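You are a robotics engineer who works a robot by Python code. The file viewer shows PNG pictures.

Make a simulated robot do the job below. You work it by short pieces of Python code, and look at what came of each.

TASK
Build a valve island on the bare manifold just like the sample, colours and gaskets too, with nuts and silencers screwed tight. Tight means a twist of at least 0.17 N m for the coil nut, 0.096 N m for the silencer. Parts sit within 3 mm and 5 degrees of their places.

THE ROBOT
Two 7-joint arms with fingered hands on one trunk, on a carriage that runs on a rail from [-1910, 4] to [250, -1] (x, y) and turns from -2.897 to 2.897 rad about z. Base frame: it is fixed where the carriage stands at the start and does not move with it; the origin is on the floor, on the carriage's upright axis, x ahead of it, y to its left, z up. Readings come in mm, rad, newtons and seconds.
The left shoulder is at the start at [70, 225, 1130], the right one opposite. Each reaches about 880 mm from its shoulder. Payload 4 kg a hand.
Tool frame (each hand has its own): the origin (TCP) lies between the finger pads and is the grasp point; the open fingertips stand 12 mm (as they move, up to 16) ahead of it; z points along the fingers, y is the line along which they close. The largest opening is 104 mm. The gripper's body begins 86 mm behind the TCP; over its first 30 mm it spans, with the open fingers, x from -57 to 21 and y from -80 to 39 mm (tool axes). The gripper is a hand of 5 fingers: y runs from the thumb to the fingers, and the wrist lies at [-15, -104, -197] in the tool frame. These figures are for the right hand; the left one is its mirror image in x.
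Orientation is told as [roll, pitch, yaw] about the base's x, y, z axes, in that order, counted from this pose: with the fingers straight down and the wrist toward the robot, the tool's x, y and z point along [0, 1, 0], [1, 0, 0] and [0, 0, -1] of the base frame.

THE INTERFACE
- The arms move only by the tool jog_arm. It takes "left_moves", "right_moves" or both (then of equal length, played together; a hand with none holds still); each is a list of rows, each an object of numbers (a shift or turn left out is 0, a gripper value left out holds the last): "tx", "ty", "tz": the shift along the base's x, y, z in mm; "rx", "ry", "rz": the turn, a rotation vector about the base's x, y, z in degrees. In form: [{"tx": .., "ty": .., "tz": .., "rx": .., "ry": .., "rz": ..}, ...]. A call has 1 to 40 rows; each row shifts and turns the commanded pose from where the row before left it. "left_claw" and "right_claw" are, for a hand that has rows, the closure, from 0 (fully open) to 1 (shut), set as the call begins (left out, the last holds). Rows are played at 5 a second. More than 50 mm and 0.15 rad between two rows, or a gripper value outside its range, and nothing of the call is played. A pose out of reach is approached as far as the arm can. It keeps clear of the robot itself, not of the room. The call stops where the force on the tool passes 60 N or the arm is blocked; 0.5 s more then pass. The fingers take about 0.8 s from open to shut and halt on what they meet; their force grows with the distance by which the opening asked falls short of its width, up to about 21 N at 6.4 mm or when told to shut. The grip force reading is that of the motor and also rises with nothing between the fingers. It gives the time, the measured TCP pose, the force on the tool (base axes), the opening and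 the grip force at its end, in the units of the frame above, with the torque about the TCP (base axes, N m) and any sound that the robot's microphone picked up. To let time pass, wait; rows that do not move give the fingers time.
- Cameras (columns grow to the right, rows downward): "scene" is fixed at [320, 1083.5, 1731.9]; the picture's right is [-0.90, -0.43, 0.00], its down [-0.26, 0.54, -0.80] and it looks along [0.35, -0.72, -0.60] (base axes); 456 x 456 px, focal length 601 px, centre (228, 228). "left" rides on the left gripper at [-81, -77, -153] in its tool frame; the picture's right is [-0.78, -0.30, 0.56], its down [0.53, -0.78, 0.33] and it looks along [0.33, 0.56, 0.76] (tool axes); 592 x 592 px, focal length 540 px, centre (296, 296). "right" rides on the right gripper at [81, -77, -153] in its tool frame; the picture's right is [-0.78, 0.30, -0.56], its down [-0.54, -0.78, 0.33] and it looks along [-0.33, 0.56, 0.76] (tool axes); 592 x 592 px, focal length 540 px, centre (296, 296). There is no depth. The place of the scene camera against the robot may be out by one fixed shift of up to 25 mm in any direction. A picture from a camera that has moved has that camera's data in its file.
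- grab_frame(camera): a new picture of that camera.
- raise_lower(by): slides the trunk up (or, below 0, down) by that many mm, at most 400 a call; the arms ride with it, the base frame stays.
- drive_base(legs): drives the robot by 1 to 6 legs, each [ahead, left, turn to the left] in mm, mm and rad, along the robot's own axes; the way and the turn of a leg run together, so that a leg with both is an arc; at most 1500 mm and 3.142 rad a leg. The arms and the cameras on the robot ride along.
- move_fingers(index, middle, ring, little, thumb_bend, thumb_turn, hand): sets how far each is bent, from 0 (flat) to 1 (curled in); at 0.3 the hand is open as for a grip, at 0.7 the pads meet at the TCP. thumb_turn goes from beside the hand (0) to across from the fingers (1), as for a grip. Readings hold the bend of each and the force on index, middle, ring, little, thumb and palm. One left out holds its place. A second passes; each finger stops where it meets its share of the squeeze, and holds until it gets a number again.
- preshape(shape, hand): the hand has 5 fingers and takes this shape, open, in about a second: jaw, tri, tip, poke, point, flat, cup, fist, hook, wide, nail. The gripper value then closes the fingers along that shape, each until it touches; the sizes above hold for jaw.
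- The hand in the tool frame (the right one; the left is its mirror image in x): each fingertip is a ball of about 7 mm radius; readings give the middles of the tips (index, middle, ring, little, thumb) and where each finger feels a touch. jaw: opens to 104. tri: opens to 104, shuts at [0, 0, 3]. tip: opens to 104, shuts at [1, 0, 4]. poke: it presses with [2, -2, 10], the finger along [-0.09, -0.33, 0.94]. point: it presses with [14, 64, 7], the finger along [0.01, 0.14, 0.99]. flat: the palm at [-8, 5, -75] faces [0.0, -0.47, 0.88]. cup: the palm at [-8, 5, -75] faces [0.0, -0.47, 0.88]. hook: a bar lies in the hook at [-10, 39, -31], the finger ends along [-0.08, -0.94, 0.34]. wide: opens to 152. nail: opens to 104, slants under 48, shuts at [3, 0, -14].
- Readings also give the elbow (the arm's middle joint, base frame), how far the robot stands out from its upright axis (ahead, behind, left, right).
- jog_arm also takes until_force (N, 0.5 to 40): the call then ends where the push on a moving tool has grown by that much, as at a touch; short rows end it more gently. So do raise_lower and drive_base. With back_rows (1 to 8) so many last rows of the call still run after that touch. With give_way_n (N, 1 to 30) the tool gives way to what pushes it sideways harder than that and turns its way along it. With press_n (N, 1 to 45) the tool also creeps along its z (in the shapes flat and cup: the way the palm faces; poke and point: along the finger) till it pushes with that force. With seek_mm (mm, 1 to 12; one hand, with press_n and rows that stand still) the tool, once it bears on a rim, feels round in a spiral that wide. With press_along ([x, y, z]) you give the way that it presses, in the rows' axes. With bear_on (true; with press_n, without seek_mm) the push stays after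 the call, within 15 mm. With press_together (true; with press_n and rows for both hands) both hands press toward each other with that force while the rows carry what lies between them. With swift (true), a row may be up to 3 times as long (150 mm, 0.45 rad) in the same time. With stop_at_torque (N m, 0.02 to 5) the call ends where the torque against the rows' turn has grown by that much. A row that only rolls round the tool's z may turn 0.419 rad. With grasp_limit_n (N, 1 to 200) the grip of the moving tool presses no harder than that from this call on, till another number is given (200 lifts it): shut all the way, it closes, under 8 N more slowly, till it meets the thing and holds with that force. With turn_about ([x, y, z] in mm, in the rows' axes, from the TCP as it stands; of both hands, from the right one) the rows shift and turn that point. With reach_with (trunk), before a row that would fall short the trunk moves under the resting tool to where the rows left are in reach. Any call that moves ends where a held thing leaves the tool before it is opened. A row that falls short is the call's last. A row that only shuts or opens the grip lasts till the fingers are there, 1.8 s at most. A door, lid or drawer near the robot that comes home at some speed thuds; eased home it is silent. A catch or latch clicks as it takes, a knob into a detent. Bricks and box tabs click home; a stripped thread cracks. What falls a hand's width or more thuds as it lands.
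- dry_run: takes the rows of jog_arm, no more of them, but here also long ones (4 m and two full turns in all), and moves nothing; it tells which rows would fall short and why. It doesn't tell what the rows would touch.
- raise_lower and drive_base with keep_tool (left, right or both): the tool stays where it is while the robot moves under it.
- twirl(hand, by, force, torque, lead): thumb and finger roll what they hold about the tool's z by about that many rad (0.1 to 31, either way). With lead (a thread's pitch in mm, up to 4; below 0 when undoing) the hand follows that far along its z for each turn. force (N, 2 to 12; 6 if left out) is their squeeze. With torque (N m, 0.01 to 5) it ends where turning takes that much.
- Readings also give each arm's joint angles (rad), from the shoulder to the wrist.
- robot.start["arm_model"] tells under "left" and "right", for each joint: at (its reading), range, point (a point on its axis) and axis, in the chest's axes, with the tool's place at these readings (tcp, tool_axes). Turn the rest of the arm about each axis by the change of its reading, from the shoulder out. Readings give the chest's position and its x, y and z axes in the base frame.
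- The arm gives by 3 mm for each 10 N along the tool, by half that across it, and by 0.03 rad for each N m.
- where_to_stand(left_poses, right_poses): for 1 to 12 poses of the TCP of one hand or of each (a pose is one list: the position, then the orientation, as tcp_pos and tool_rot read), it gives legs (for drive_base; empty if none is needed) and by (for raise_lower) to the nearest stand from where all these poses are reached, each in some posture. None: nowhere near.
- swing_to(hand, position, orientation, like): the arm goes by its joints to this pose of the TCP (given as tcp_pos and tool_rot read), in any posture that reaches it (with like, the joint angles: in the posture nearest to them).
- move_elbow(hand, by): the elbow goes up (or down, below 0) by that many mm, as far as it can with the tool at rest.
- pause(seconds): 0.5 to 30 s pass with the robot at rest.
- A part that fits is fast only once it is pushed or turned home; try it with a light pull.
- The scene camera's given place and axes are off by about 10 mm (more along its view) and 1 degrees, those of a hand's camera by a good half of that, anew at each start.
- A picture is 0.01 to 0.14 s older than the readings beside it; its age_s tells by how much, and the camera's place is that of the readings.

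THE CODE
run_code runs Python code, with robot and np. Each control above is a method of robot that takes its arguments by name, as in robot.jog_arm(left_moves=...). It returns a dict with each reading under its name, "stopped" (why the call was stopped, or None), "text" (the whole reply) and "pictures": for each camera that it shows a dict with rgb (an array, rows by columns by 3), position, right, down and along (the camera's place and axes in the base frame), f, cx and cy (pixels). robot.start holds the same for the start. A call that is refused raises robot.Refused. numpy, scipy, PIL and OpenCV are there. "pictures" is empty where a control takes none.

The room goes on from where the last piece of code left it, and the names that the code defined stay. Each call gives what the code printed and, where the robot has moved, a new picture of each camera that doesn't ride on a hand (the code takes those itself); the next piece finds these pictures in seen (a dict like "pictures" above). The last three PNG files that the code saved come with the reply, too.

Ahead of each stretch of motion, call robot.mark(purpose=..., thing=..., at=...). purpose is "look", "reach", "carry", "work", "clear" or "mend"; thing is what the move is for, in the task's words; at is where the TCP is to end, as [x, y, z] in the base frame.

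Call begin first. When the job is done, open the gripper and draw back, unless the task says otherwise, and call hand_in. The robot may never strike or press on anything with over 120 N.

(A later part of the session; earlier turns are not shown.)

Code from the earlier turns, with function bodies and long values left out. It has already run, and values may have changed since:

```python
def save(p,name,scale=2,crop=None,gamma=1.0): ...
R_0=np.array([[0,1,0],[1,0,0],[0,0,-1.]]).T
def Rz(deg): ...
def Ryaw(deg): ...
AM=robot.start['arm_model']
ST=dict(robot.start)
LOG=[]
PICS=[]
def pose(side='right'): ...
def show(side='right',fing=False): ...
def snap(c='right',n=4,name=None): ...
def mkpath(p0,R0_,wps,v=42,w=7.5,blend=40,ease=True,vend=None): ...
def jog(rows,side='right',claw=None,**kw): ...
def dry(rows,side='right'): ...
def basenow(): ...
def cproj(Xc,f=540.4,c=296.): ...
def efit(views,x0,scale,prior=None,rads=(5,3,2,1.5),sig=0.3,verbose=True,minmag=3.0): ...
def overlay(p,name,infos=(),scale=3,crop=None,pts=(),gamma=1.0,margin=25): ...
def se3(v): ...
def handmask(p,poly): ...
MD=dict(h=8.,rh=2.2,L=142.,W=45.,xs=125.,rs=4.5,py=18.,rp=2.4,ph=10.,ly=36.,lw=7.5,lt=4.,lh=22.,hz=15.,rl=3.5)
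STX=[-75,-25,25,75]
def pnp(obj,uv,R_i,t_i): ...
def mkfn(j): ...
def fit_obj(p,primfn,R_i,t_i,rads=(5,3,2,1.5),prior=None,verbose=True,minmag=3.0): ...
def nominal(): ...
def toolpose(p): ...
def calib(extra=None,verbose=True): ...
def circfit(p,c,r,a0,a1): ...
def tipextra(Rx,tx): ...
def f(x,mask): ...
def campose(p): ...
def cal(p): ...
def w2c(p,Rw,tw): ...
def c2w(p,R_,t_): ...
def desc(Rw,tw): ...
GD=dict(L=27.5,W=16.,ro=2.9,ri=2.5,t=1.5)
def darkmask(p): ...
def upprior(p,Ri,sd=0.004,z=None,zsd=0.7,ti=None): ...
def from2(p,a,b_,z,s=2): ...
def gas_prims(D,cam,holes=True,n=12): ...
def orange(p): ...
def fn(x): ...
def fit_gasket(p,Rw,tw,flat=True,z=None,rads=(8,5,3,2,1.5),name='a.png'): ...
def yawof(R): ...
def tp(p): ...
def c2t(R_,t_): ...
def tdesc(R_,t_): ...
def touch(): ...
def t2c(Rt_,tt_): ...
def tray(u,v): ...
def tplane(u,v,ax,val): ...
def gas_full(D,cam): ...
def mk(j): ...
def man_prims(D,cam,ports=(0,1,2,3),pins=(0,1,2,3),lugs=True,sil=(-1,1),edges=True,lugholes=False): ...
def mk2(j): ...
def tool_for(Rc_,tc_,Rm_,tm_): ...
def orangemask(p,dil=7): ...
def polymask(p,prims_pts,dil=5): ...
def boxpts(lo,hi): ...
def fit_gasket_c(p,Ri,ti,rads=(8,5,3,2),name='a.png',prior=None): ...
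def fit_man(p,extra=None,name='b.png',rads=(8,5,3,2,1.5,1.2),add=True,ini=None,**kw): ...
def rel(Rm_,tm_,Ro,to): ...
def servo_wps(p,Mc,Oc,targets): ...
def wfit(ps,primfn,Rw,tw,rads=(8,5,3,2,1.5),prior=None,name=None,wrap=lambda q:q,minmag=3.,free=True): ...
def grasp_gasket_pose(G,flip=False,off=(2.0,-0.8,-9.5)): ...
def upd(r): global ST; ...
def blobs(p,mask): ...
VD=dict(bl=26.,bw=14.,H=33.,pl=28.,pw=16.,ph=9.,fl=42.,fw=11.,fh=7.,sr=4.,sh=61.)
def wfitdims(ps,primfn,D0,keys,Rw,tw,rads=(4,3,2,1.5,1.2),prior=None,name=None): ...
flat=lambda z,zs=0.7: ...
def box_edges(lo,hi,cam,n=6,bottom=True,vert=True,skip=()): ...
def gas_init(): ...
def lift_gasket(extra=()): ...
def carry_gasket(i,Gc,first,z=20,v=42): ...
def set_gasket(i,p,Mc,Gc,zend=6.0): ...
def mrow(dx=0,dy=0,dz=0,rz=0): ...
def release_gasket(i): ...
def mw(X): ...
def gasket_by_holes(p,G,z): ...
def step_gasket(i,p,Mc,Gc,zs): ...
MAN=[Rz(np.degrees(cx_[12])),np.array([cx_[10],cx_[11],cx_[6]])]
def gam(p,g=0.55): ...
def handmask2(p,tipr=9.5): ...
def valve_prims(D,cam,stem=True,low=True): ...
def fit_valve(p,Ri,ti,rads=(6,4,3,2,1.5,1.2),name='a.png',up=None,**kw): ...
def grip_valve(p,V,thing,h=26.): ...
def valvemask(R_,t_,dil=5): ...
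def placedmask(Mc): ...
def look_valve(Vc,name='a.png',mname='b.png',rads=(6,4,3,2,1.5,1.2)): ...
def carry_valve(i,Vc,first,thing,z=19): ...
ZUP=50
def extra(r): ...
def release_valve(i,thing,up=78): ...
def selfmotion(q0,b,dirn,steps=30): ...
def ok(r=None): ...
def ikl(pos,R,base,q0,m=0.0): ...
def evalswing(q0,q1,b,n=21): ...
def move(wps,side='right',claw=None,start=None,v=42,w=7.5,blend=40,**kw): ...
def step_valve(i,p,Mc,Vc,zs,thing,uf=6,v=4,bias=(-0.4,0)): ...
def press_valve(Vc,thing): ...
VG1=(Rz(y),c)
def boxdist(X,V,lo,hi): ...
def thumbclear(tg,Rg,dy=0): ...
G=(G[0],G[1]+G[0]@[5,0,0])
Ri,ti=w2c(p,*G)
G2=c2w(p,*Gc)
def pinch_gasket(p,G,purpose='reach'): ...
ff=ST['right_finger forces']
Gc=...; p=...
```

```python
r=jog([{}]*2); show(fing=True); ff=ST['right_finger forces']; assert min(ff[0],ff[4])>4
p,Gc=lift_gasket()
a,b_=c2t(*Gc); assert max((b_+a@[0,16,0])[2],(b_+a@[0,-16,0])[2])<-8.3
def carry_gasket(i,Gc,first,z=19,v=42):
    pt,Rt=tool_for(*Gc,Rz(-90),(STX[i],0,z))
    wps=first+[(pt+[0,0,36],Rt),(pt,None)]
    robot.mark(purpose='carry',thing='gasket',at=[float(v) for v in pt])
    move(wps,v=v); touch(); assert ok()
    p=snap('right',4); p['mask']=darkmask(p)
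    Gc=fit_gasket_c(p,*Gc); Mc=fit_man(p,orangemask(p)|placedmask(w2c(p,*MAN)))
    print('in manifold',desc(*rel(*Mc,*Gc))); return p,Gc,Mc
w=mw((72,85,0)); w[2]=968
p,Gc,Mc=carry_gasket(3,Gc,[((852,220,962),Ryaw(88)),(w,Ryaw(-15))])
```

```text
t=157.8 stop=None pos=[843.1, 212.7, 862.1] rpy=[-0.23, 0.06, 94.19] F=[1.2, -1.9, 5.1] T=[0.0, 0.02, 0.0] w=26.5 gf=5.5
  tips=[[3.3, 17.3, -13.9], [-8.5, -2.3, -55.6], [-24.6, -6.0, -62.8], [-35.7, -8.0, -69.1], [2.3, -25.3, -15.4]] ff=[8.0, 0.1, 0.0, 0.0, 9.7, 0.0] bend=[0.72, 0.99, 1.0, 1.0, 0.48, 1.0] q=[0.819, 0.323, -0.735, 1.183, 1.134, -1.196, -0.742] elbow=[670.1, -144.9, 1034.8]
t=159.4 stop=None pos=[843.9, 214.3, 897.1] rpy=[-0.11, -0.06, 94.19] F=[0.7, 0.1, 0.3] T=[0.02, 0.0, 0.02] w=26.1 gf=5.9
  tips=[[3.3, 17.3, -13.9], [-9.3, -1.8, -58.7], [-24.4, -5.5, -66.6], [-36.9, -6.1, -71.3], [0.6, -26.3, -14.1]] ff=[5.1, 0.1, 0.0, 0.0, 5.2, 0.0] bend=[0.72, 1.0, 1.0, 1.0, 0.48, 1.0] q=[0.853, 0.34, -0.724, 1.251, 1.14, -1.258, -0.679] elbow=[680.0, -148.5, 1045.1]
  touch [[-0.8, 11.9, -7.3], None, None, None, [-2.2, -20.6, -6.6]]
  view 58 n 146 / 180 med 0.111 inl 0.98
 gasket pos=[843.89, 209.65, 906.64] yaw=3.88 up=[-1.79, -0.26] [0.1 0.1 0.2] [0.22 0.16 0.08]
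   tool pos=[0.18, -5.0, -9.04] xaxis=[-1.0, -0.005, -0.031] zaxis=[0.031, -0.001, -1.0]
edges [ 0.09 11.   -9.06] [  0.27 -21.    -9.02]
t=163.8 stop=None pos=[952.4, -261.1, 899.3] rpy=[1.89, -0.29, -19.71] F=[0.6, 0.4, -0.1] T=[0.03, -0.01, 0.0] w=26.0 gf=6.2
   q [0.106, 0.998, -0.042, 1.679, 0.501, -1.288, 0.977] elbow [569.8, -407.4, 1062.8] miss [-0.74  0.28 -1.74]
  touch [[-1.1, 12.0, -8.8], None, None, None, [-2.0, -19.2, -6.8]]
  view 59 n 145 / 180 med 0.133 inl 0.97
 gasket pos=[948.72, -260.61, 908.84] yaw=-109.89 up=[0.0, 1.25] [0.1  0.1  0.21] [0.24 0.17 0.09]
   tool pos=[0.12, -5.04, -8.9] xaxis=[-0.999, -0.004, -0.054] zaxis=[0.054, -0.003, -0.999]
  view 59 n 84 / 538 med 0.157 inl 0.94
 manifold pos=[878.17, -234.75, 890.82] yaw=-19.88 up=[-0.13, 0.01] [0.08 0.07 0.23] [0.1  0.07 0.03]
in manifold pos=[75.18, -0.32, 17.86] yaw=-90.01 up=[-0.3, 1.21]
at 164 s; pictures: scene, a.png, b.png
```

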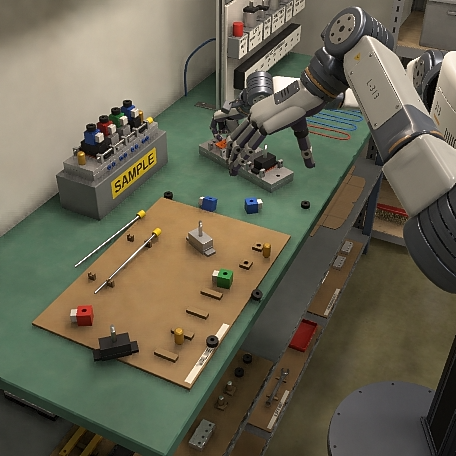

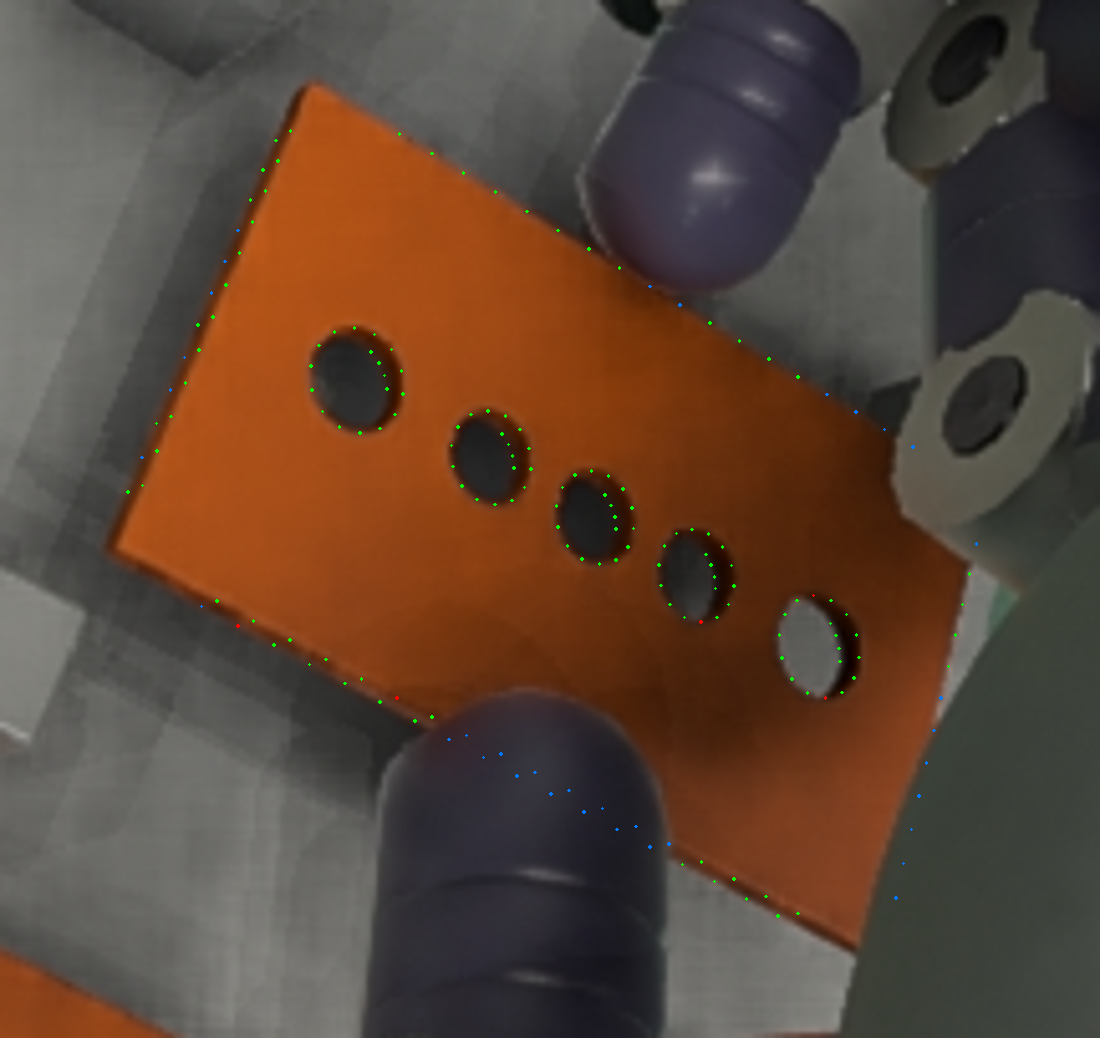

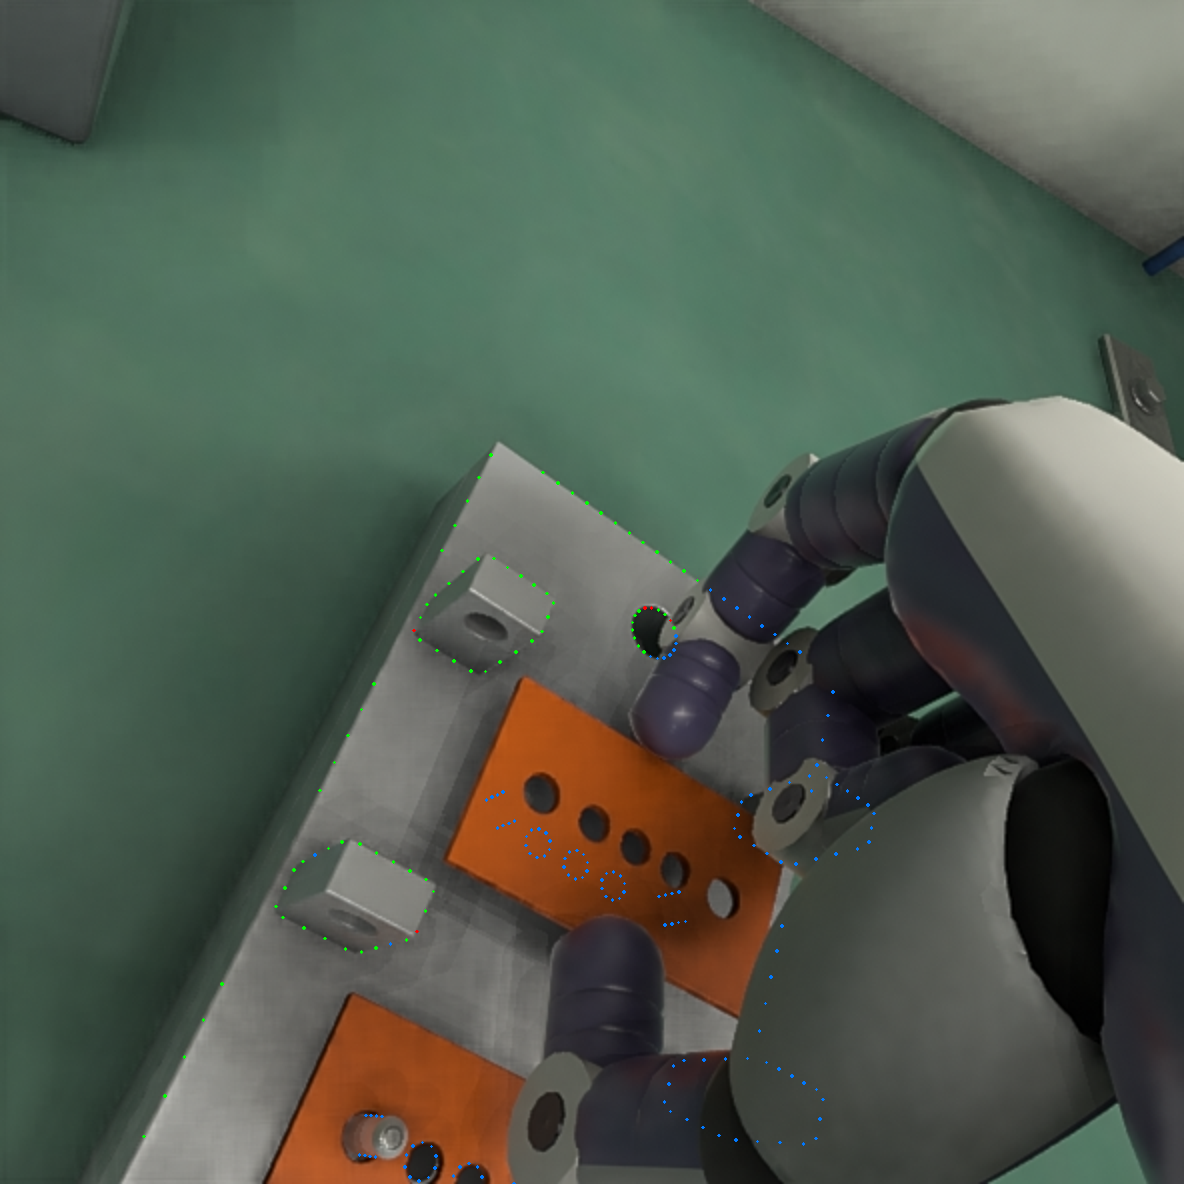

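```python
p,Gc,Mc=step_gasket(3,p,Mc,Gc,[15,5.5])
```

```text
t=165.1 stop=None pos=[953.5, -260.9, 888.4] rpy=[1.89, -0.29, -19.71] F=[0.1, -1.1, 0.5] T=[-0.01, 0.01, 0.01] w=26.0 gf=5.9
   q [0.103, 0.984, -0.052, 1.663, 0.485, -1.267, 0.979] elbow [570.9, -404.3, 1060.6] miss [-0.03  0.89  0.8 ]
  view 60 n 136 / 180 med 0.151 inl 0.94
 gasket pos=[948.03, -260.06, 897.68] yaw=-109.83 up=[0.21, 0.81] [0.1  0.09 0.2 ] [0.23 0.17 0.08]
   tool pos=[0.23, -5.12, -9.14] xaxis=[-0.999, -0.002, -0.048] zaxis=[0.048, 0.003, -0.999]
  view 60 n 73 / 538 med 0.164 inl 0.9
 manifold pos=[877.59, -234.57, 890.45] yaw=-19.97 up=[-0.1, -0.12] [0.08 0.07 0.23] [0.11 0.07 0.04]
in manifold pos=[74.91, 0.12, 7.15] yaw=-89.86 up=[-0.02, 0.97]
at 165 s; pictures: scene, a.png
```

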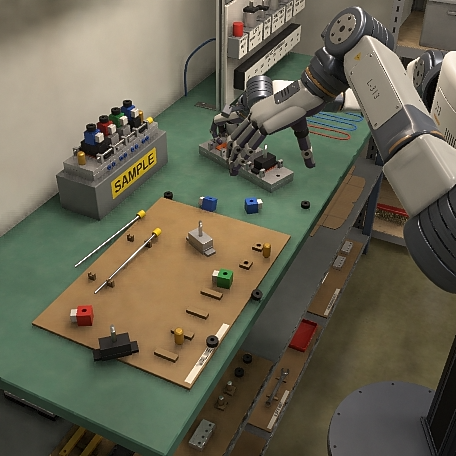

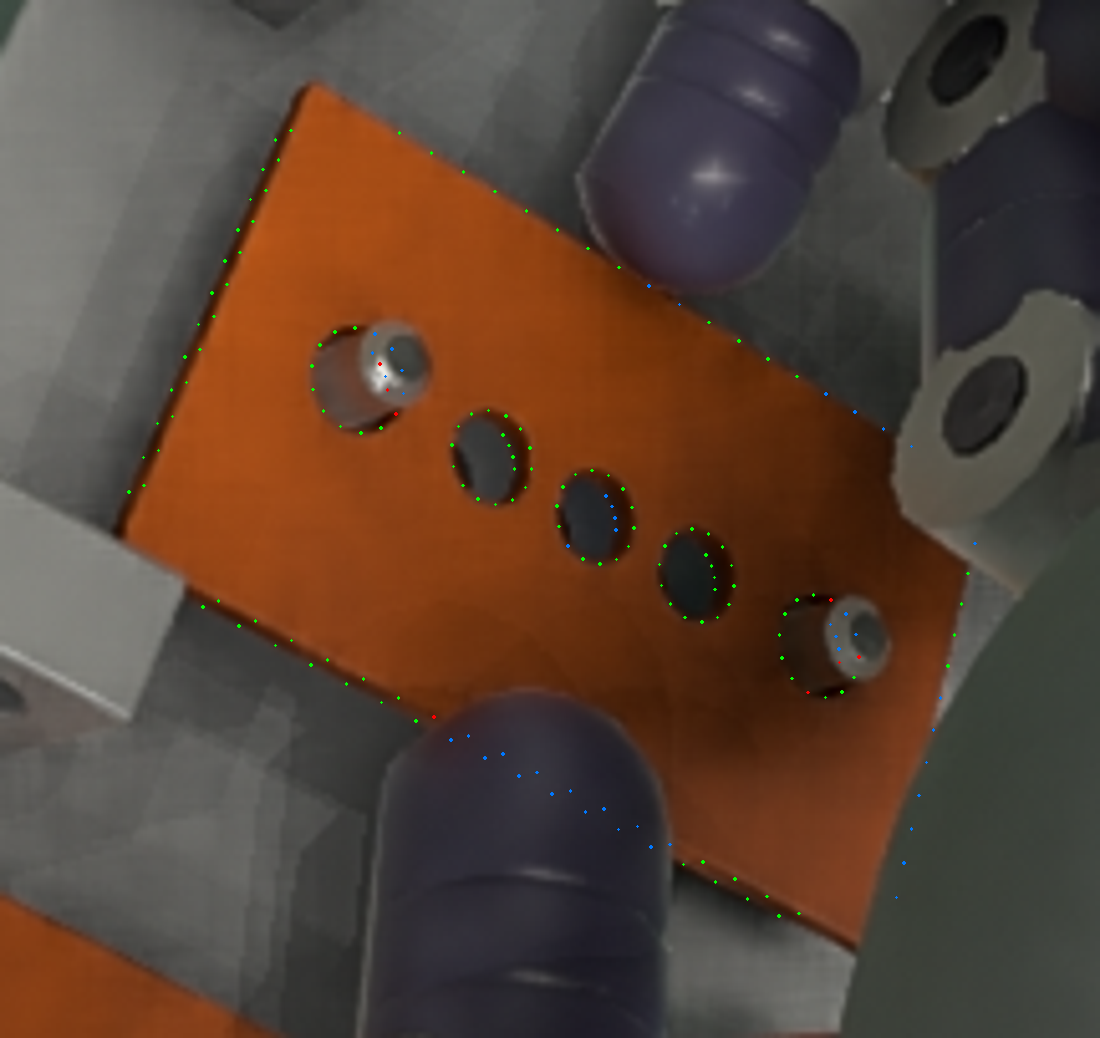

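```python
import inspect
show(fing=True)
print(MAN, STX, MD, VD, GD, len(PICS))
```

```text
t=165.1 stop=None pos=[953.5, -260.9, 888.4] rpy=[1.89, -0.29, -19.71] F=[0.1, -1.1, 0.5] T=[-0.01, 0.01, 0.01] w=26.0 gf=5.9
  tips=[[3.3, 17.3, -13.9], [-9.3, -1.8, -58.7], [-24.4, -5.5, -66.6], [-36.9, -6.1, -71.3], [0.6, -26.3, -14.1]] ff=[5.8, 0.0, 0.0, 0.1, 5.9, 0.1] bend=[0.72, 1.0, 1.0, 1.0, 0.48, 1.0] q=[0.103, 0.984, -0.052, 1.663, 0.485, -1.267, 0.979] elbow=[570.9, -404.3, 1060.6]
[array([[ 0.94,  0.34,  0.  ],
       [-0.34,  0.94, -0.  ],
       [-0.  ,  0.  ,  1.  ]]), array([ 877.92, -234.18,  891.08])] [-75, -25, 25, 75] {'h': np.float64(7.997688906976667), 'rh': np.float64(2.3935321345440705), 'L': np.float64(141.93167028106558), 'W': np.float64(44.814010920576294), 'xs': np.float64(124.7685581683104), 'rs': np.float64(5.279781190280686), 'py': np.float64(17.99888259099666), 'rp': np.float64(2.4452531074782144), 'ph': 10.0, 'ly': np.float64(36.05592536150247), 'lw': np.float64(6.854641811374953), 'lt': np.float64(3.7725441784242877), 'lh': np.float64(21.51935321566054), 'hz': 15.0, 'rl': 3.4, 'zh': np.float64(0.30113291199996484)} {'bl': np.float64(27.811013173046017), 'bw': np.float64(14.638697163719867), 'H': np.float64(31.06343267991583), 'pl': 27.9, 'pw': np.float64(14.961617803591986), 'ph': 10.0, 'fl': np.float64(41.83447374463738), 'fw': np.float64(11.853572310451375), 'fh': np.float64(6.761110965322645), 'sr': np.float64(4.397937873461943), 'sh': 56.0, 'st': np.float64(72.00744129803114), 'rt': np.float64(2.9196566629923364)} {'L': np.float64(27.924857546692287), 'W': np.float64(15.924574139874405), 'ro': np.float64(3.159356524534786), 'ri': np.float64(2.8469116417823153), 't': np.float64(2.0198842339747167)} 61
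at 165 s; pictures: none, as the robot has not moved
```

```python
p0,_=pose(); robot.mark(purpose='carry',thing='gasket',at=[float(p0[0]),float(p0[1]),float(p0[2]-1.5)])
r=jog([{'tz':-1.5}],until_force=3); show()
p=release_gasket(3)
```

```text
t=165.6 stop=None pos=[953.6, -261.0, 887.8] rpy=[1.89, -0.29, -19.71] F=[-1.1, -0.6, -0.4] T=[-0.03, 0.03, -0.05] w=26.1 gf=6.2
t=168.2 stop=None pos=[953.5, -259.9, 944.3] rpy=[1.78, -0.29, -19.71] F=[0.0, 0.6, -0.5] T=[0.02, 0.0, 0.0] w=42.8 gf=0.0
  view 61 n 126 / 538 med 0.141 inl 0.95
 manifold pos=[878.09, -233.99, 890.37] yaw=-19.91 up=[-0.04, -0.0] [0.05 0.05 0.2 ] [0.07 0.07 0.03]
  view 61 n 168 / 180 med 0.154 inl 0.93
 gasket pos=[948.17, -259.63, 893.49] yaw=-109.39 up=[0.6, -0.54] [0.12 0.1  0.34] [0.34 0.25 0.09]
   tool pos=[-1.87, -5.48, 51.98] xaxis=[-1.0, 0.005, -0.027] zaxis=[0.027, 0.018, -0.999]
in manifold pos=[74.63, -0.24, 3.07] yaw=-89.48 up=[0.79, -0.29]
at 168 s; pictures: scene, r.png
```

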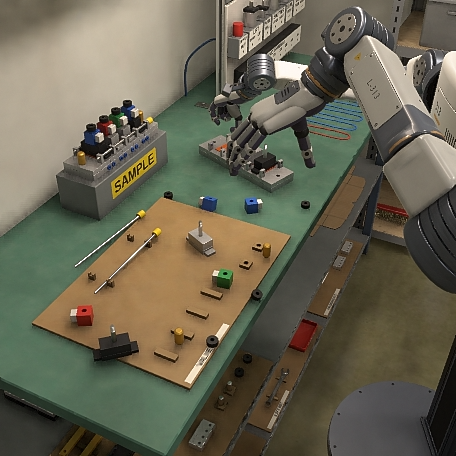

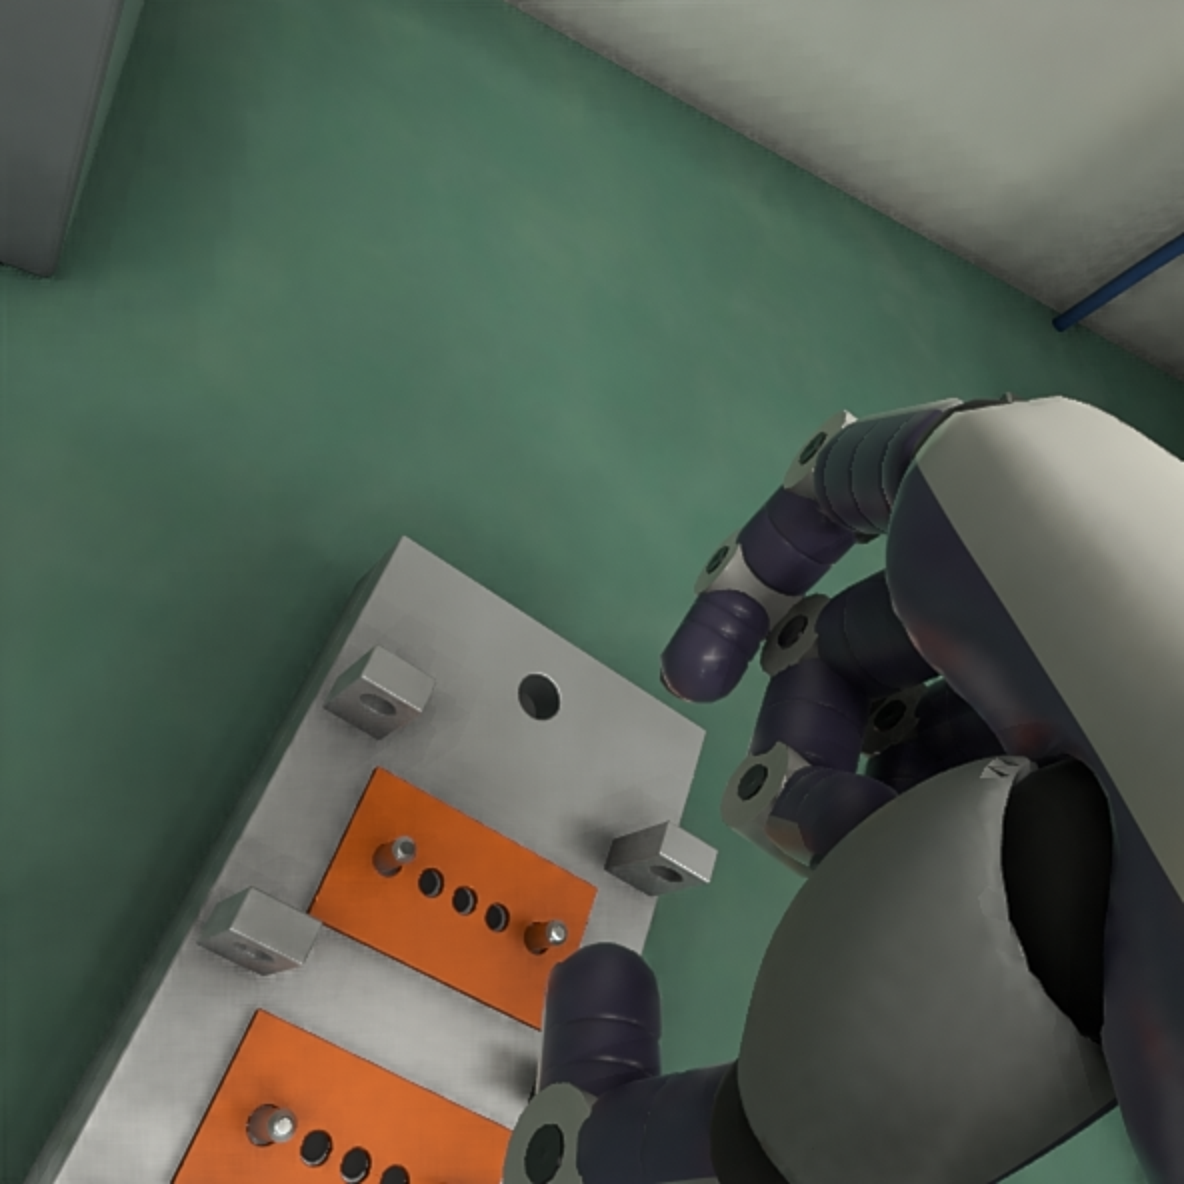

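```python
print(basenow(),ZUP)
Rg=Ryaw(-25.3); hov=VG1[1]+[0,0,62]
wps=[((950,-245,995),None),((830,110,998),Rg),(hov+[0,0,45],None),(hov,None)]
rows=mkpath(*pose(),wps); print(len(rows),dry(rows)['text'])
pt=mw((25,0,45))
wps2=wps+[(hov-[0,0,36],None),(hov+[0,0,60],None),(pt+[0,0,70],Ryaw(70)),(pt,None)]
rows=mkpath(*pose(),wps2,v=100,w=20,blend=1); print(len(rows),dry(rows)['text'])
q=np.array(ST['right_joint angles'])
for w,R in [(wps[0][0],Ryaw(-20)),((890,-60,995),Ryaw(-22)),(wps[1][0],Rg),(hov,Rg),(hov-[0,0,36],Rg),(hov+[0,0,60],Rg),((860,-50,1000),Ryaw(22)),(pt+[0,0,70],Ryaw(70)),(pt,Ryaw(70))]:
    q,e,el=ikl(w,R,basenow(),q); print(np.round(q,2),e,np.round(el))
print(np.round(AM['right']['range'],2))
```

```text
(242.9, np.float64(26.782856087612068), 1246.7) 50
14 every row is in reach
right fingertips at the last pose, as now bent (base frame): [[843.0, 130.0, 946.0], [809.0, 135.0, 979.0], [799.0, 122.0, 988.0], [794.0, 113.0, 994.0], [790.0, 156.0, 948.0]]
12 every row is in reach
right fingertips at the last pose, as now bent (base frame): [[910.0, -216.0, 950.0], [908.0, -250.0, 984.0], [922.0, -258.0, 993.0], [932.0, -263.0, 999.0], [890.0, -271.0, 952.0]]
[ 0.3   1.06 -0.06  1.78  0.58 -1.55  0.95] 0.0 [ 601. -404. 1093.]
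[ 0.61  0.68 -0.42  1.94  0.26 -1.96  1.18] 0.0 [ 651. -279. 1036.]
[ 1.22  0.52 -1.28  1.76  0.68 -2.01  1.89] 0.0 [ 733. -176. 1148.]
[ 1.14  0.42 -1.35  1.65  0.59 -1.92  1.96] 0.0 [ 721. -147. 1117.]
[ 1.09  0.41 -1.39  1.61  0.55 -1.86  1.98] 0.0 [ 715. -147. 1103.]
[ 1.25  0.43 -1.33  1.7   0.69 -2.01  1.95] 0.0 [ 733. -144. 1151.]
[ 1.19  1.26 -1.29  2.07  0.9  -1.16  1.  ] 0.0 [ 653. -402. 1207.]
[ 1.15  1.55 -1.27  1.52  2.09 -1.03 -0.97] 0.0 [ 583. -461. 1242.]
[ 1.04  1.5  -1.35  1.47  2.16 -0.87 -1.09] 0.0 [ 594. -454. 1229.]
[[-1.15  2.97]
 [-0.4   2.57]
 [-2.57  2.57]
 [ 0.03  2.51]
 [-2.86  2.86]
 [-2.01  2.01]
 [-3.    3.  ]]
at 168 s; pictures: scene
```

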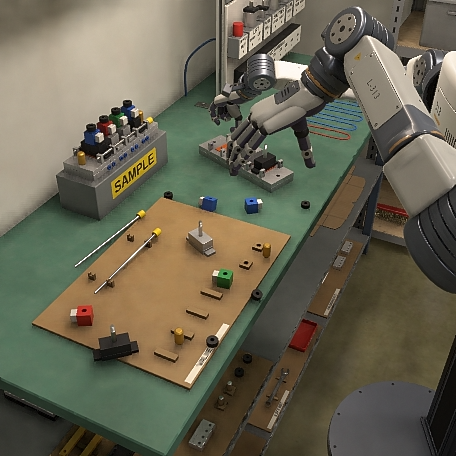

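```python
last=None
for L in LOG:
    if 'right_joint angles' not in L: continue
    pp=np.array(L['right_tcp_pos'])
    if last is None or np.linalg.norm(pp-last)>60:
        ax=np.array(L['chest axes']); 
        print(L['t'],np.round(pp).tolist(),np.round(np.degrees(L['right_tool_rot'])).tolist(),np.round(L['right_joint angles'],2).tolist(),np.round(L['right_elbow']).tolist(),round(np.degrees(np.arctan2(ax[0][1],ax[0][0]))),round(L['chest position'][2]))
        last=pp
```

```text
1.9 [811.0, -290.0, 1124.0] [0.0, -0.0, -0.0] [1.45, 0.89, -0.8, 1.78, -2.0, 1.78, -2.48] [536.0, -482.0, 1114.0] 0 1131
7.8 [875.0, -249.0, 1076.0] [0.0, 0.0, 60.0] [1.43, 0.71, -0.83, 1.26, 1.6, -1.59, -0.53] [576.0, -441.0, 1107.0] 0 1130
9.5 [914.0, -222.0, 965.0] [0.0, 0.0, 93.0] [1.4, 0.43, -0.88, 0.72, 1.64, -1.72, -1.34] [620.0, -356.0, 1087.0] 0 1130
10.7 [915.0, -220.0, 886.0] [-0.0, -0.0, 93.0] [1.27, 0.42, -0.87, 0.71, 1.6, -1.63, -1.43] [618.0, -351.0, 1050.0] 0 1130
19.7 [870.0, -232.0, 997.0] [-1.0, 0.0, 63.0] [1.04, 0.74, -0.84, 1.38, 1.5, -1.3, -0.67] [545.0, -446.0, 1123.0] 0 1242
22.2 [855.0, 266.0, 998.0] [-1.0, -0.0, 107.0] [1.05, 0.74, -0.84, 1.38, 1.5, -1.3, -0.67] [766.0, -113.0, 1122.0] 43 1242
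25.5 [723.0, 37.0, 917.0] [0.0, 0.0, 88.0] [0.35, 1.62, -0.86, 2.27, 1.32, -0.51, -0.08] [690.0, -355.0, 1247.0] 44 1243
36.3 [810.0, -212.0, 903.0] [3.0, -1.0, -18.0] [1.03, 2.01, -1.8, 2.31, 0.36, -0.96, 2.02] [588.0, -419.0, 1304.0] 44 1242
46.0 [680.0, 308.0, 908.0] [-9.0, -2.0, 123.0] [0.99, 0.73, -1.23, 1.78, 1.32, -0.91, -0.52] [761.0, -115.0, 1100.0] 44 1241
53.6 [741.0, 120.0, 930.0] [2.0, 1.0, 69.0] [0.76, 1.32, -1.09, 2.23, 0.93, -0.87, 0.58] [728.0, -301.0, 1178.0] 44 1243
55.2 [737.0, 112.0, 864.0] [0.0, 0.0, 68.0] [0.61, 1.28, -1.14, 2.17, 0.68, -0.76, 0.68] [722.0, -298.0, 1152.0] 44 1244
63.0 [860.0, -228.0, 901.0] [3.0, -1.0, -18.0] [0.7, 1.96, -1.51, 2.15, 0.44, -0.82, 2.07] [620.0, -397.0, 1330.0] 44 1244
70.0 [899.0, -23.0, 944.0] [3.0, -1.0, -2.0] [0.7, 2.04, -1.4, 2.21, 0.6, -0.86, 1.97] [708.0, -270.0, 1353.0] 62 1246
74.8 [701.0, 541.0, 897.0] [-0.0, -0.0, 139.0] [1.12, 0.31, -0.9, 0.7, 1.51, -1.27, -1.2] [696.0, 178.0, 1113.0] 62 1246
82.3 [701.0, 440.0, 964.0] [0.0, 0.0, 115.0] [0.93, 0.75, -0.85, 1.56, 1.33, -1.19, -0.36] [769.0, 39.0, 1098.0] 62 1245
83.6 [783.0, 337.0, 963.0] [0.0, 0.0, 103.0] [0.93, 0.75, -0.85, 1.56, 1.33, -1.19, -0.36] [768.0, -73.0, 1098.0] 50 1245
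88.4 [907.0, -248.0, 904.0] [2.0, 0.0, -20.0] [0.58, 2.04, -1.52, 1.98, 0.53, -0.62, 2.08] [652.0, -352.0, 1353.0] 50 1244
99.0 [832.0, 401.0, 932.0] [0.0, -0.0, 0.0] [1.05, 0.33, -1.02, 1.24, 0.33, -1.7, 1.49] [717.0, 68.0, 1092.0] 50 1244
106.9 [807.0, -208.0, 934.0] [-0.0, -0.0, 70.0] [0.26, 2.2, -1.53, 1.94, 0.64, 0.56, 0.68] [648.0, -315.0, 1420.0] 50 1244
114.7 [855.0, 296.0, 931.0] [-0.0, 0.0, 95.0] [-1.12, 2.54, 0.35, 1.46, 0.12, 0.33, 1.77] [774.0, -17.0, 1349.0] 50 1244
126.1 [856.0, 283.0, 1000.0] [0.0, -0.0, 95.0] [-0.93, 2.52, 0.28, 1.54, 0.04, 0.41, 1.88] [762.0, -44.0, 1396.0] 50 1244
129.4 [759.0, 110.0, 1005.0] [-0.0, -0.0, 70.0] [-0.17, 1.17, 0.22, 2.33, 1.13, -1.24, 0.28] [698.0, -299.0, 1114.0] 50 1243
131.7 [857.0, 337.0, 933.0] [0.0, 0.0, 72.0] [0.74, 0.61, -0.55, 1.49, 0.83, -1.24, 0.03] [736.0, -58.0, 1048.0] 50 1245
136.2 [849.0, 314.0, 990.0] [-0.0, 0.0, 72.0] [0.77, 0.68, -0.5, 1.63, 0.88, -1.37, 0.08] [748.0, -73.0, 1064.0] 50 1245
137.9 [922.0, 56.0, 992.0] [0.0, 0.0, 49.0] [0.77, 0.68, -0.5, 1.63, 0.88, -1.37, 0.08] [680.0, -261.0, 1064.0] 27 1245
140.4 [856.0, -223.0, 938.0] [0.0, 0.0, 70.0] [-0.18, 1.14, 0.27, 1.68, 1.61, -1.23, -0.82] [543.0, -452.0, 1109.0] 27 1246
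147.7 [846.0, 219.0, 975.0] [-0.0, -0.0, 97.0] [0.98, 0.34, -0.71, 1.29, 1.2, -1.39, -0.64] [698.0, -139.0, 1076.0] 27 1246
152.7 [845.0, 217.0, 897.0] [-0.0, -0.0, 95.0] [0.86, 0.34, -0.73, 1.23, 1.15, -1.26, -0.7] [682.0, -144.0, 1048.0] 27 1246
163.8 [952.0, -261.0, 899.0] [2.0, -0.0, -20.0] [0.11, 1.0, -0.04, 1.68, 0.5, -1.29, 0.98] [570.0, -407.0, 1063.0] 27 1247
at 168 s; pictures: none, as the robot has not moved
```

```python
robot.mark(purpose='reach',thing='grey valve',at=[float(v) for v in VG1[1]+[0,0,26.5]])
upd(robot.preshape(shape='tri',hand='right')); show(fing=True)
wps=[((948,-243,985),None),((835,95,985),Rg),(hov+[0,0,40],None),(hov,None)]
move(wps,claw=0.27)
p=snap('right',4); p['mask']=handmask2(p); Vc=fit_valve(p,*w2c(p,*VG1),up=0.004,rads=(10,8,6,4,3,2,1.5,1.2)); V=c2w(p,*Vc); save(p,'r.png',2)
```

```text
t=169.1 stop=None pos=[953.6, -259.8, 944.2] rpy=[1.89, -0.29, -19.71] F=[-0.7, -0.1, -0.2] T=[0.0, 0.0, -0.02] w=93.1 gf=0.0
  tips=[[8.7, 55.8, 2.9], [-8.9, 49.6, 5.1], [-24.8, -7.0, -56.3], [-35.9, -8.0, -62.1], [0.7, -59.1, 2.1]] ff=[0.0, 0.0, 0.1, 0.0, 0.0, 0.1] bend=[0.33, 0.36, 0.95, 0.96, 0.34, 0.97] q=[0.147, 1.044, -0.005, 1.733, 0.56, -1.384, 0.96] elbow=[578.9, -417.0, 1080.7]
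t=173.0 stop=None pos=[816.3, 141.0, 932.8] rpy=[0.11, 0.11, -25.27] F=[0.0, -0.2, 1.4] T=[0.01, 0.0, 0.0] w=75.7 gf=0.0
   q [1.232, 0.44, -1.473, 1.662, 0.696, -1.868, 2.037] elbow [732.3, -148.0, 1143.1] miss [-0.64 -1.69  0.8 ]
  view 62 n 161 / 164 med 0.205 inl 0.89
 valve pos=[816.51, 142.89, 869.4] yaw=-25.24 up=[0.13, -0.33] [0.04 0.05 0.15] [0.05 0.06 0.06]
   tool pos=[2.49, -0.79, 63.31] xaxis=[-0.001, 1.0, 0.001] zaxis=[-0.001, 0.001, -1.0]
at 173 s; pictures: scene, a.png, r.png
```

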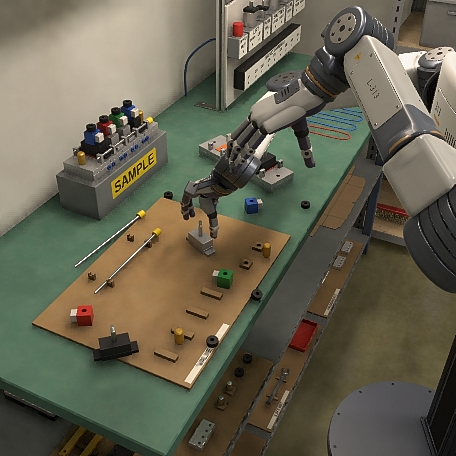

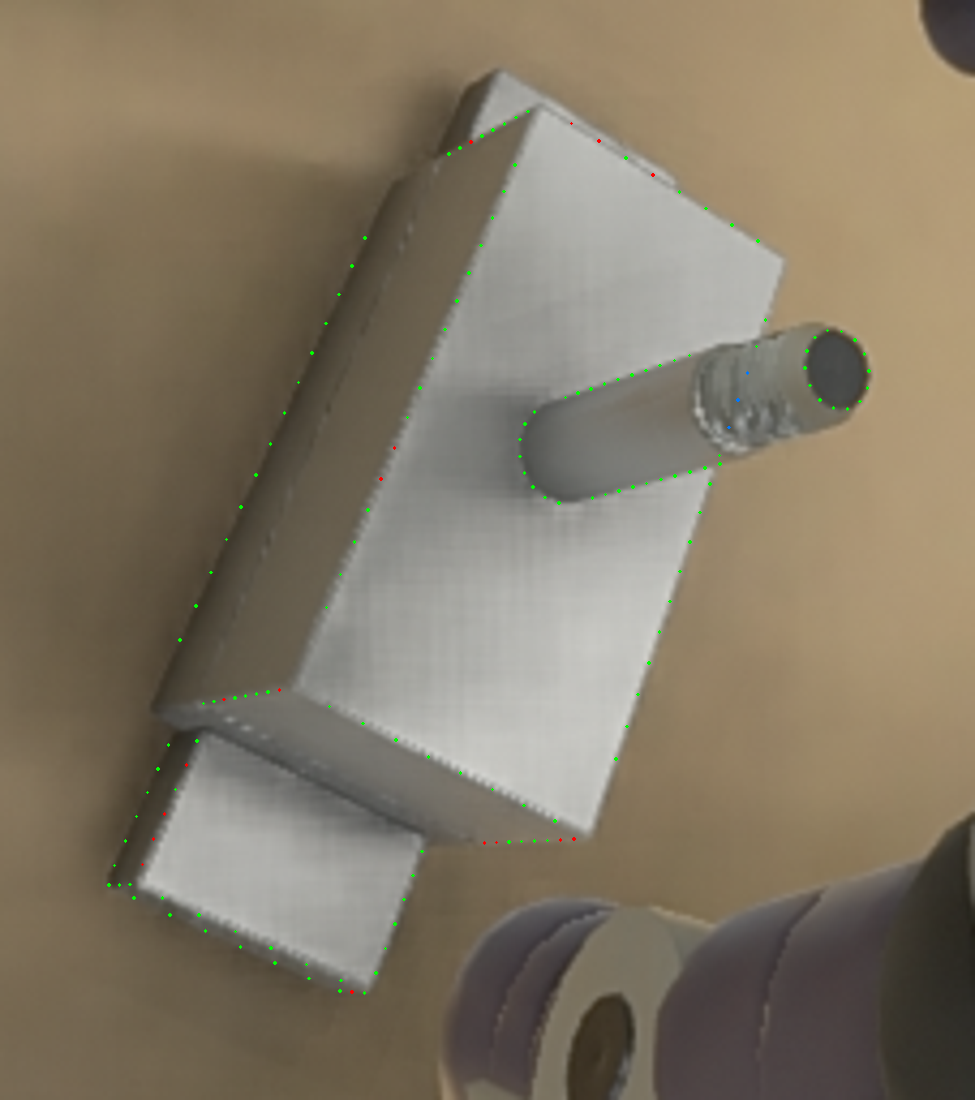

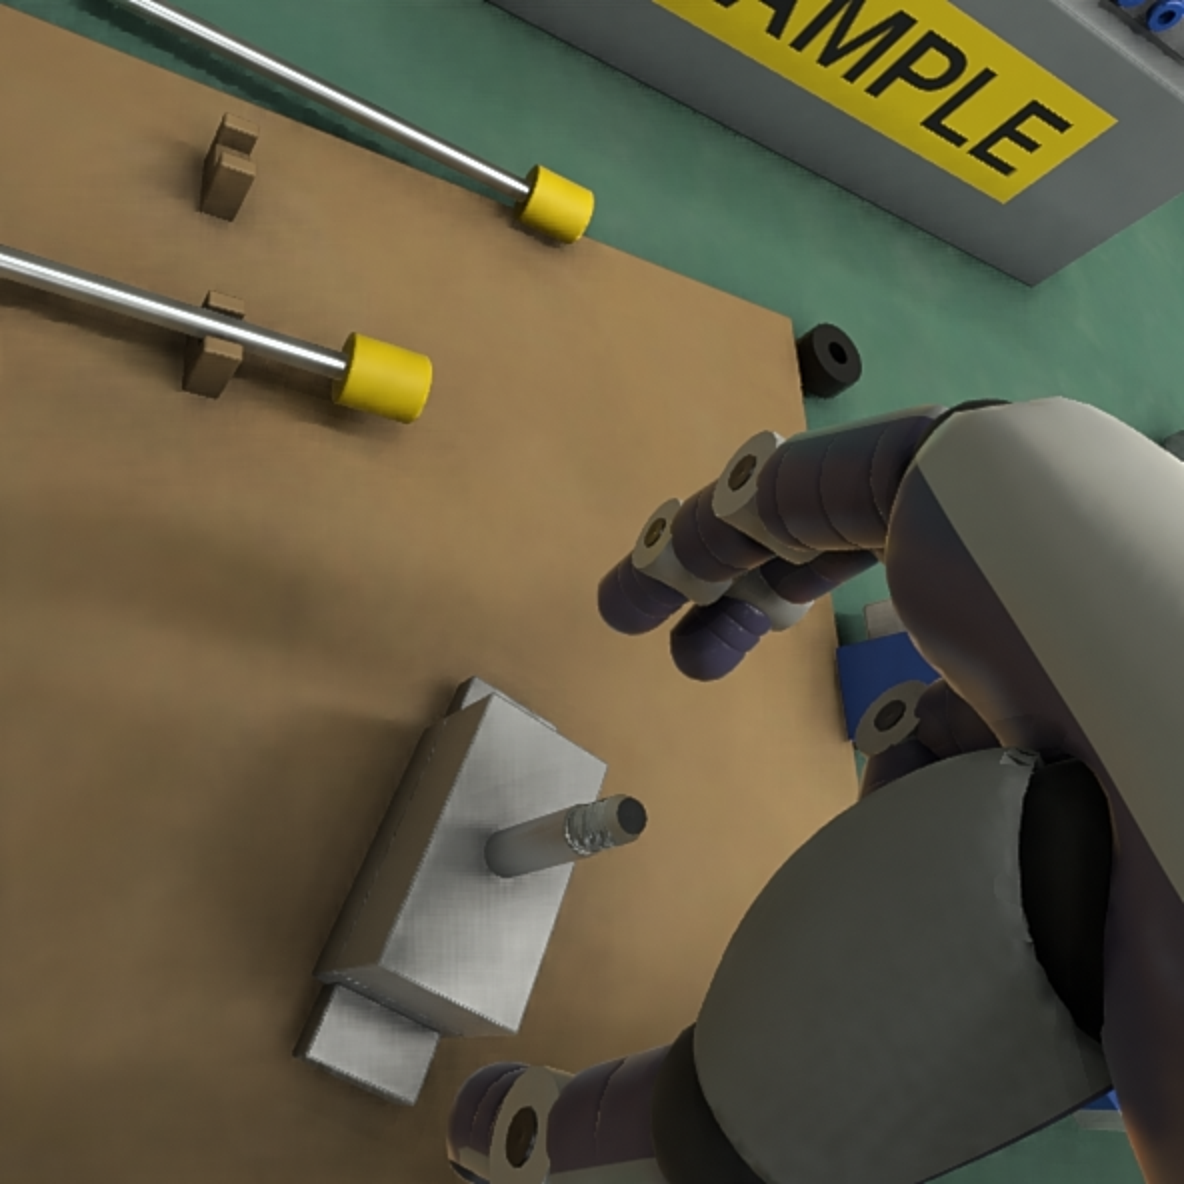

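```python
p,Vc=grip_valve(p,V,'grey valve',h=26.5)
pt,Rt=tool_for(*Vc,Rz(90),(STX[2],0,19))
p0,_=pose()
q=np.array(ST['right_joint angles'])
for w,R in [(p0+[0,0,50],Ryaw(-15)),(p0+[10,-10,90],Ryaw(20)),((870,0,995),Ryaw(55)),(pt+[0,0,50],Ryaw(70)),(pt,Ryaw(70))]:
    q,e,el=ikl(w,R,basenow(),q); print(np.round(q,2),e,np.round(el))
```

```text
t=174.0 stop=None pos=[816.2, 142.9, 894.7] rpy=[0.11, 0.23, -25.27] F=[-0.5, 0.2, 0.2] T=[0.0, -0.03, 0.02] w=75.7 gf=0.1
   q [1.175, 0.419, -1.497, 1.604, 0.642, -1.808, 2.047] elbow [724.6, -141.8, 1124.6] miss [-1.4   0.52 -1.2 ]
t=176.1 stop=None pos=[816.3, 143.1, 894.8] rpy=[0.11, 0.23, -25.27] F=[-0.1, 0.1, 0.5] T=[0.02, 0.04, -0.01] w=50.0 gf=15.0
  tips=[[8.8, 31.2, 3.9], [-8.9, 33.1, 4.2], [-24.8, -6.2, -63.4], [-36.4, -7.6, -67.8], [-0.4, -33.3, 3.8]] ff=[7.5, 7.0, 0.0, 0.0, 14.4, 0.0] bend=[0.51, 0.51, 1.0, 1.0, 0.51, 1.0] q=[1.175, 0.419, -1.496, 1.604, 0.644, -1.808, 2.047] elbow=[724.1, -143.8, 1123.7]
  touch [[9.3, 28.4, 3.7], [-9.1, 28.2, 4.0], None, None, [0.6, -27.8, 3.2]]
  view 63 n 119 / 164 med 0.189 inl 0.81
 valve pos=[815.88, 143.53, 870.94] yaw=-25.10 up=[-0.07, 0.05] [0.04 0.06 0.15] [0.07 0.08 0.06]
   tool pos=[-0.21, -1.0, 24.78] xaxis=[0.003, 1.0, -0.006] zaxis=[0.002, -0.006, -1.0]
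[ 1.26  0.49 -1.48  1.74  0.68 -1.79  1.9 ] 0.0 [ 734. -164. 1152.]
[ 1.33  0.72 -1.47  1.9   0.76 -1.4   1.34] 0.0 [ 735. -237. 1185.]
[ 1.27  1.17 -1.37  1.87  1.3  -0.9   0.24] 0.0 [ 674. -378. 1206.]
[ 1.2   1.54 -1.38  1.51  2.11 -0.98 -1.  ] 0.0 [ 586. -459. 1239.]
[ 1.12  1.5  -1.44  1.47  2.17 -0.87 -1.1 ] 0.0 [ 595. -453. 1230.]
at 176 s; pictures: scene, a.png
```

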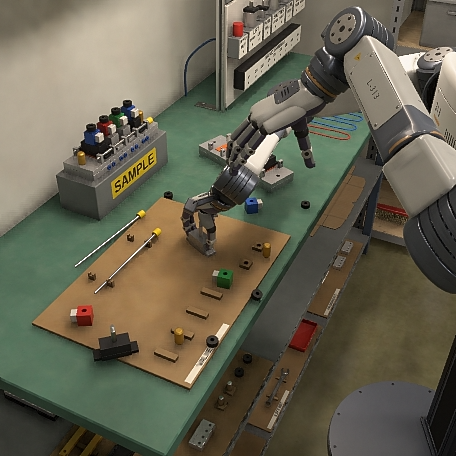

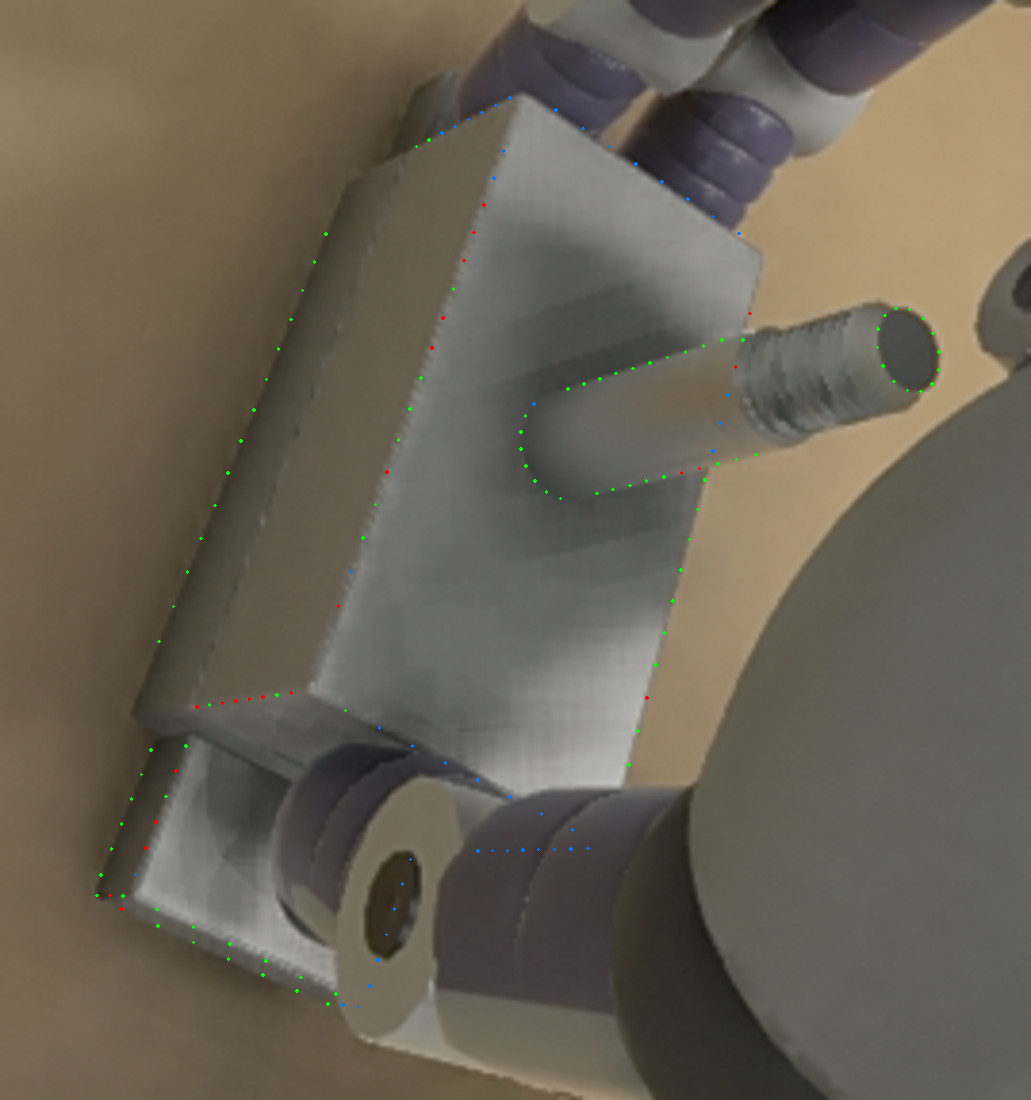

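```python
p0,_=pose()
p,Vc,Mc=carry_valve(2,Vc,[(p0+[0,0,35],None),((850,30,965),Ryaw(35)),((905,-170,985),Ryaw(68))],'grey valve')
```

```text
19 every row is in reach [ 901.68 -241.58  934.86] [ 0.14  0.35 69.87]
t=180.4 stop=None pos=[902.3, -240.3, 934.7] rpy=[-0.11, 0.17, 69.9] F=[-1.1, -0.3, -1.2] T=[-0.02, 0.01, 0.02] w=49.4 gf=15.8
   q [1.154, 1.497, -1.464, 1.466, 2.162, -0.866, -1.086] elbow [595.8, -455.0, 1229.9] miss [ 0.62  1.28 -0.16]
  touch [[10.4, 27.5, 4.1], [-8.7, 28.1, 3.9], None, None, [1.0, -27.8, 3.2]]
  view 64 n 120 / 164 med 0.241 inl 0.91
 valve pos=[900.85, -241.01, 910.42] yaw=70.09 up=[0.18, -0.34] [0.04 0.07 0.18] [0.07 0.1  0.07]
   tool pos=[0.9, -1.38, 24.71] xaxis=[0.004, 1.0, -0.009] zaxis=[-0.005, -0.009, -1.0]
  view 64 n 68 / 503 med 0.194 inl 0.96
 manifold pos=[876.81, -233.98, 891.1] yaw=-20.09 up=[-0.32, -0.11] [0.03 0.04 0.09] [0.09 0.07 0.03]
in manifold pos=[25.08, 1.73, 19.2] yaw=90.18 up=[0.54, -0.05]
at 180 s; pictures: scene, a.png, b.png
```

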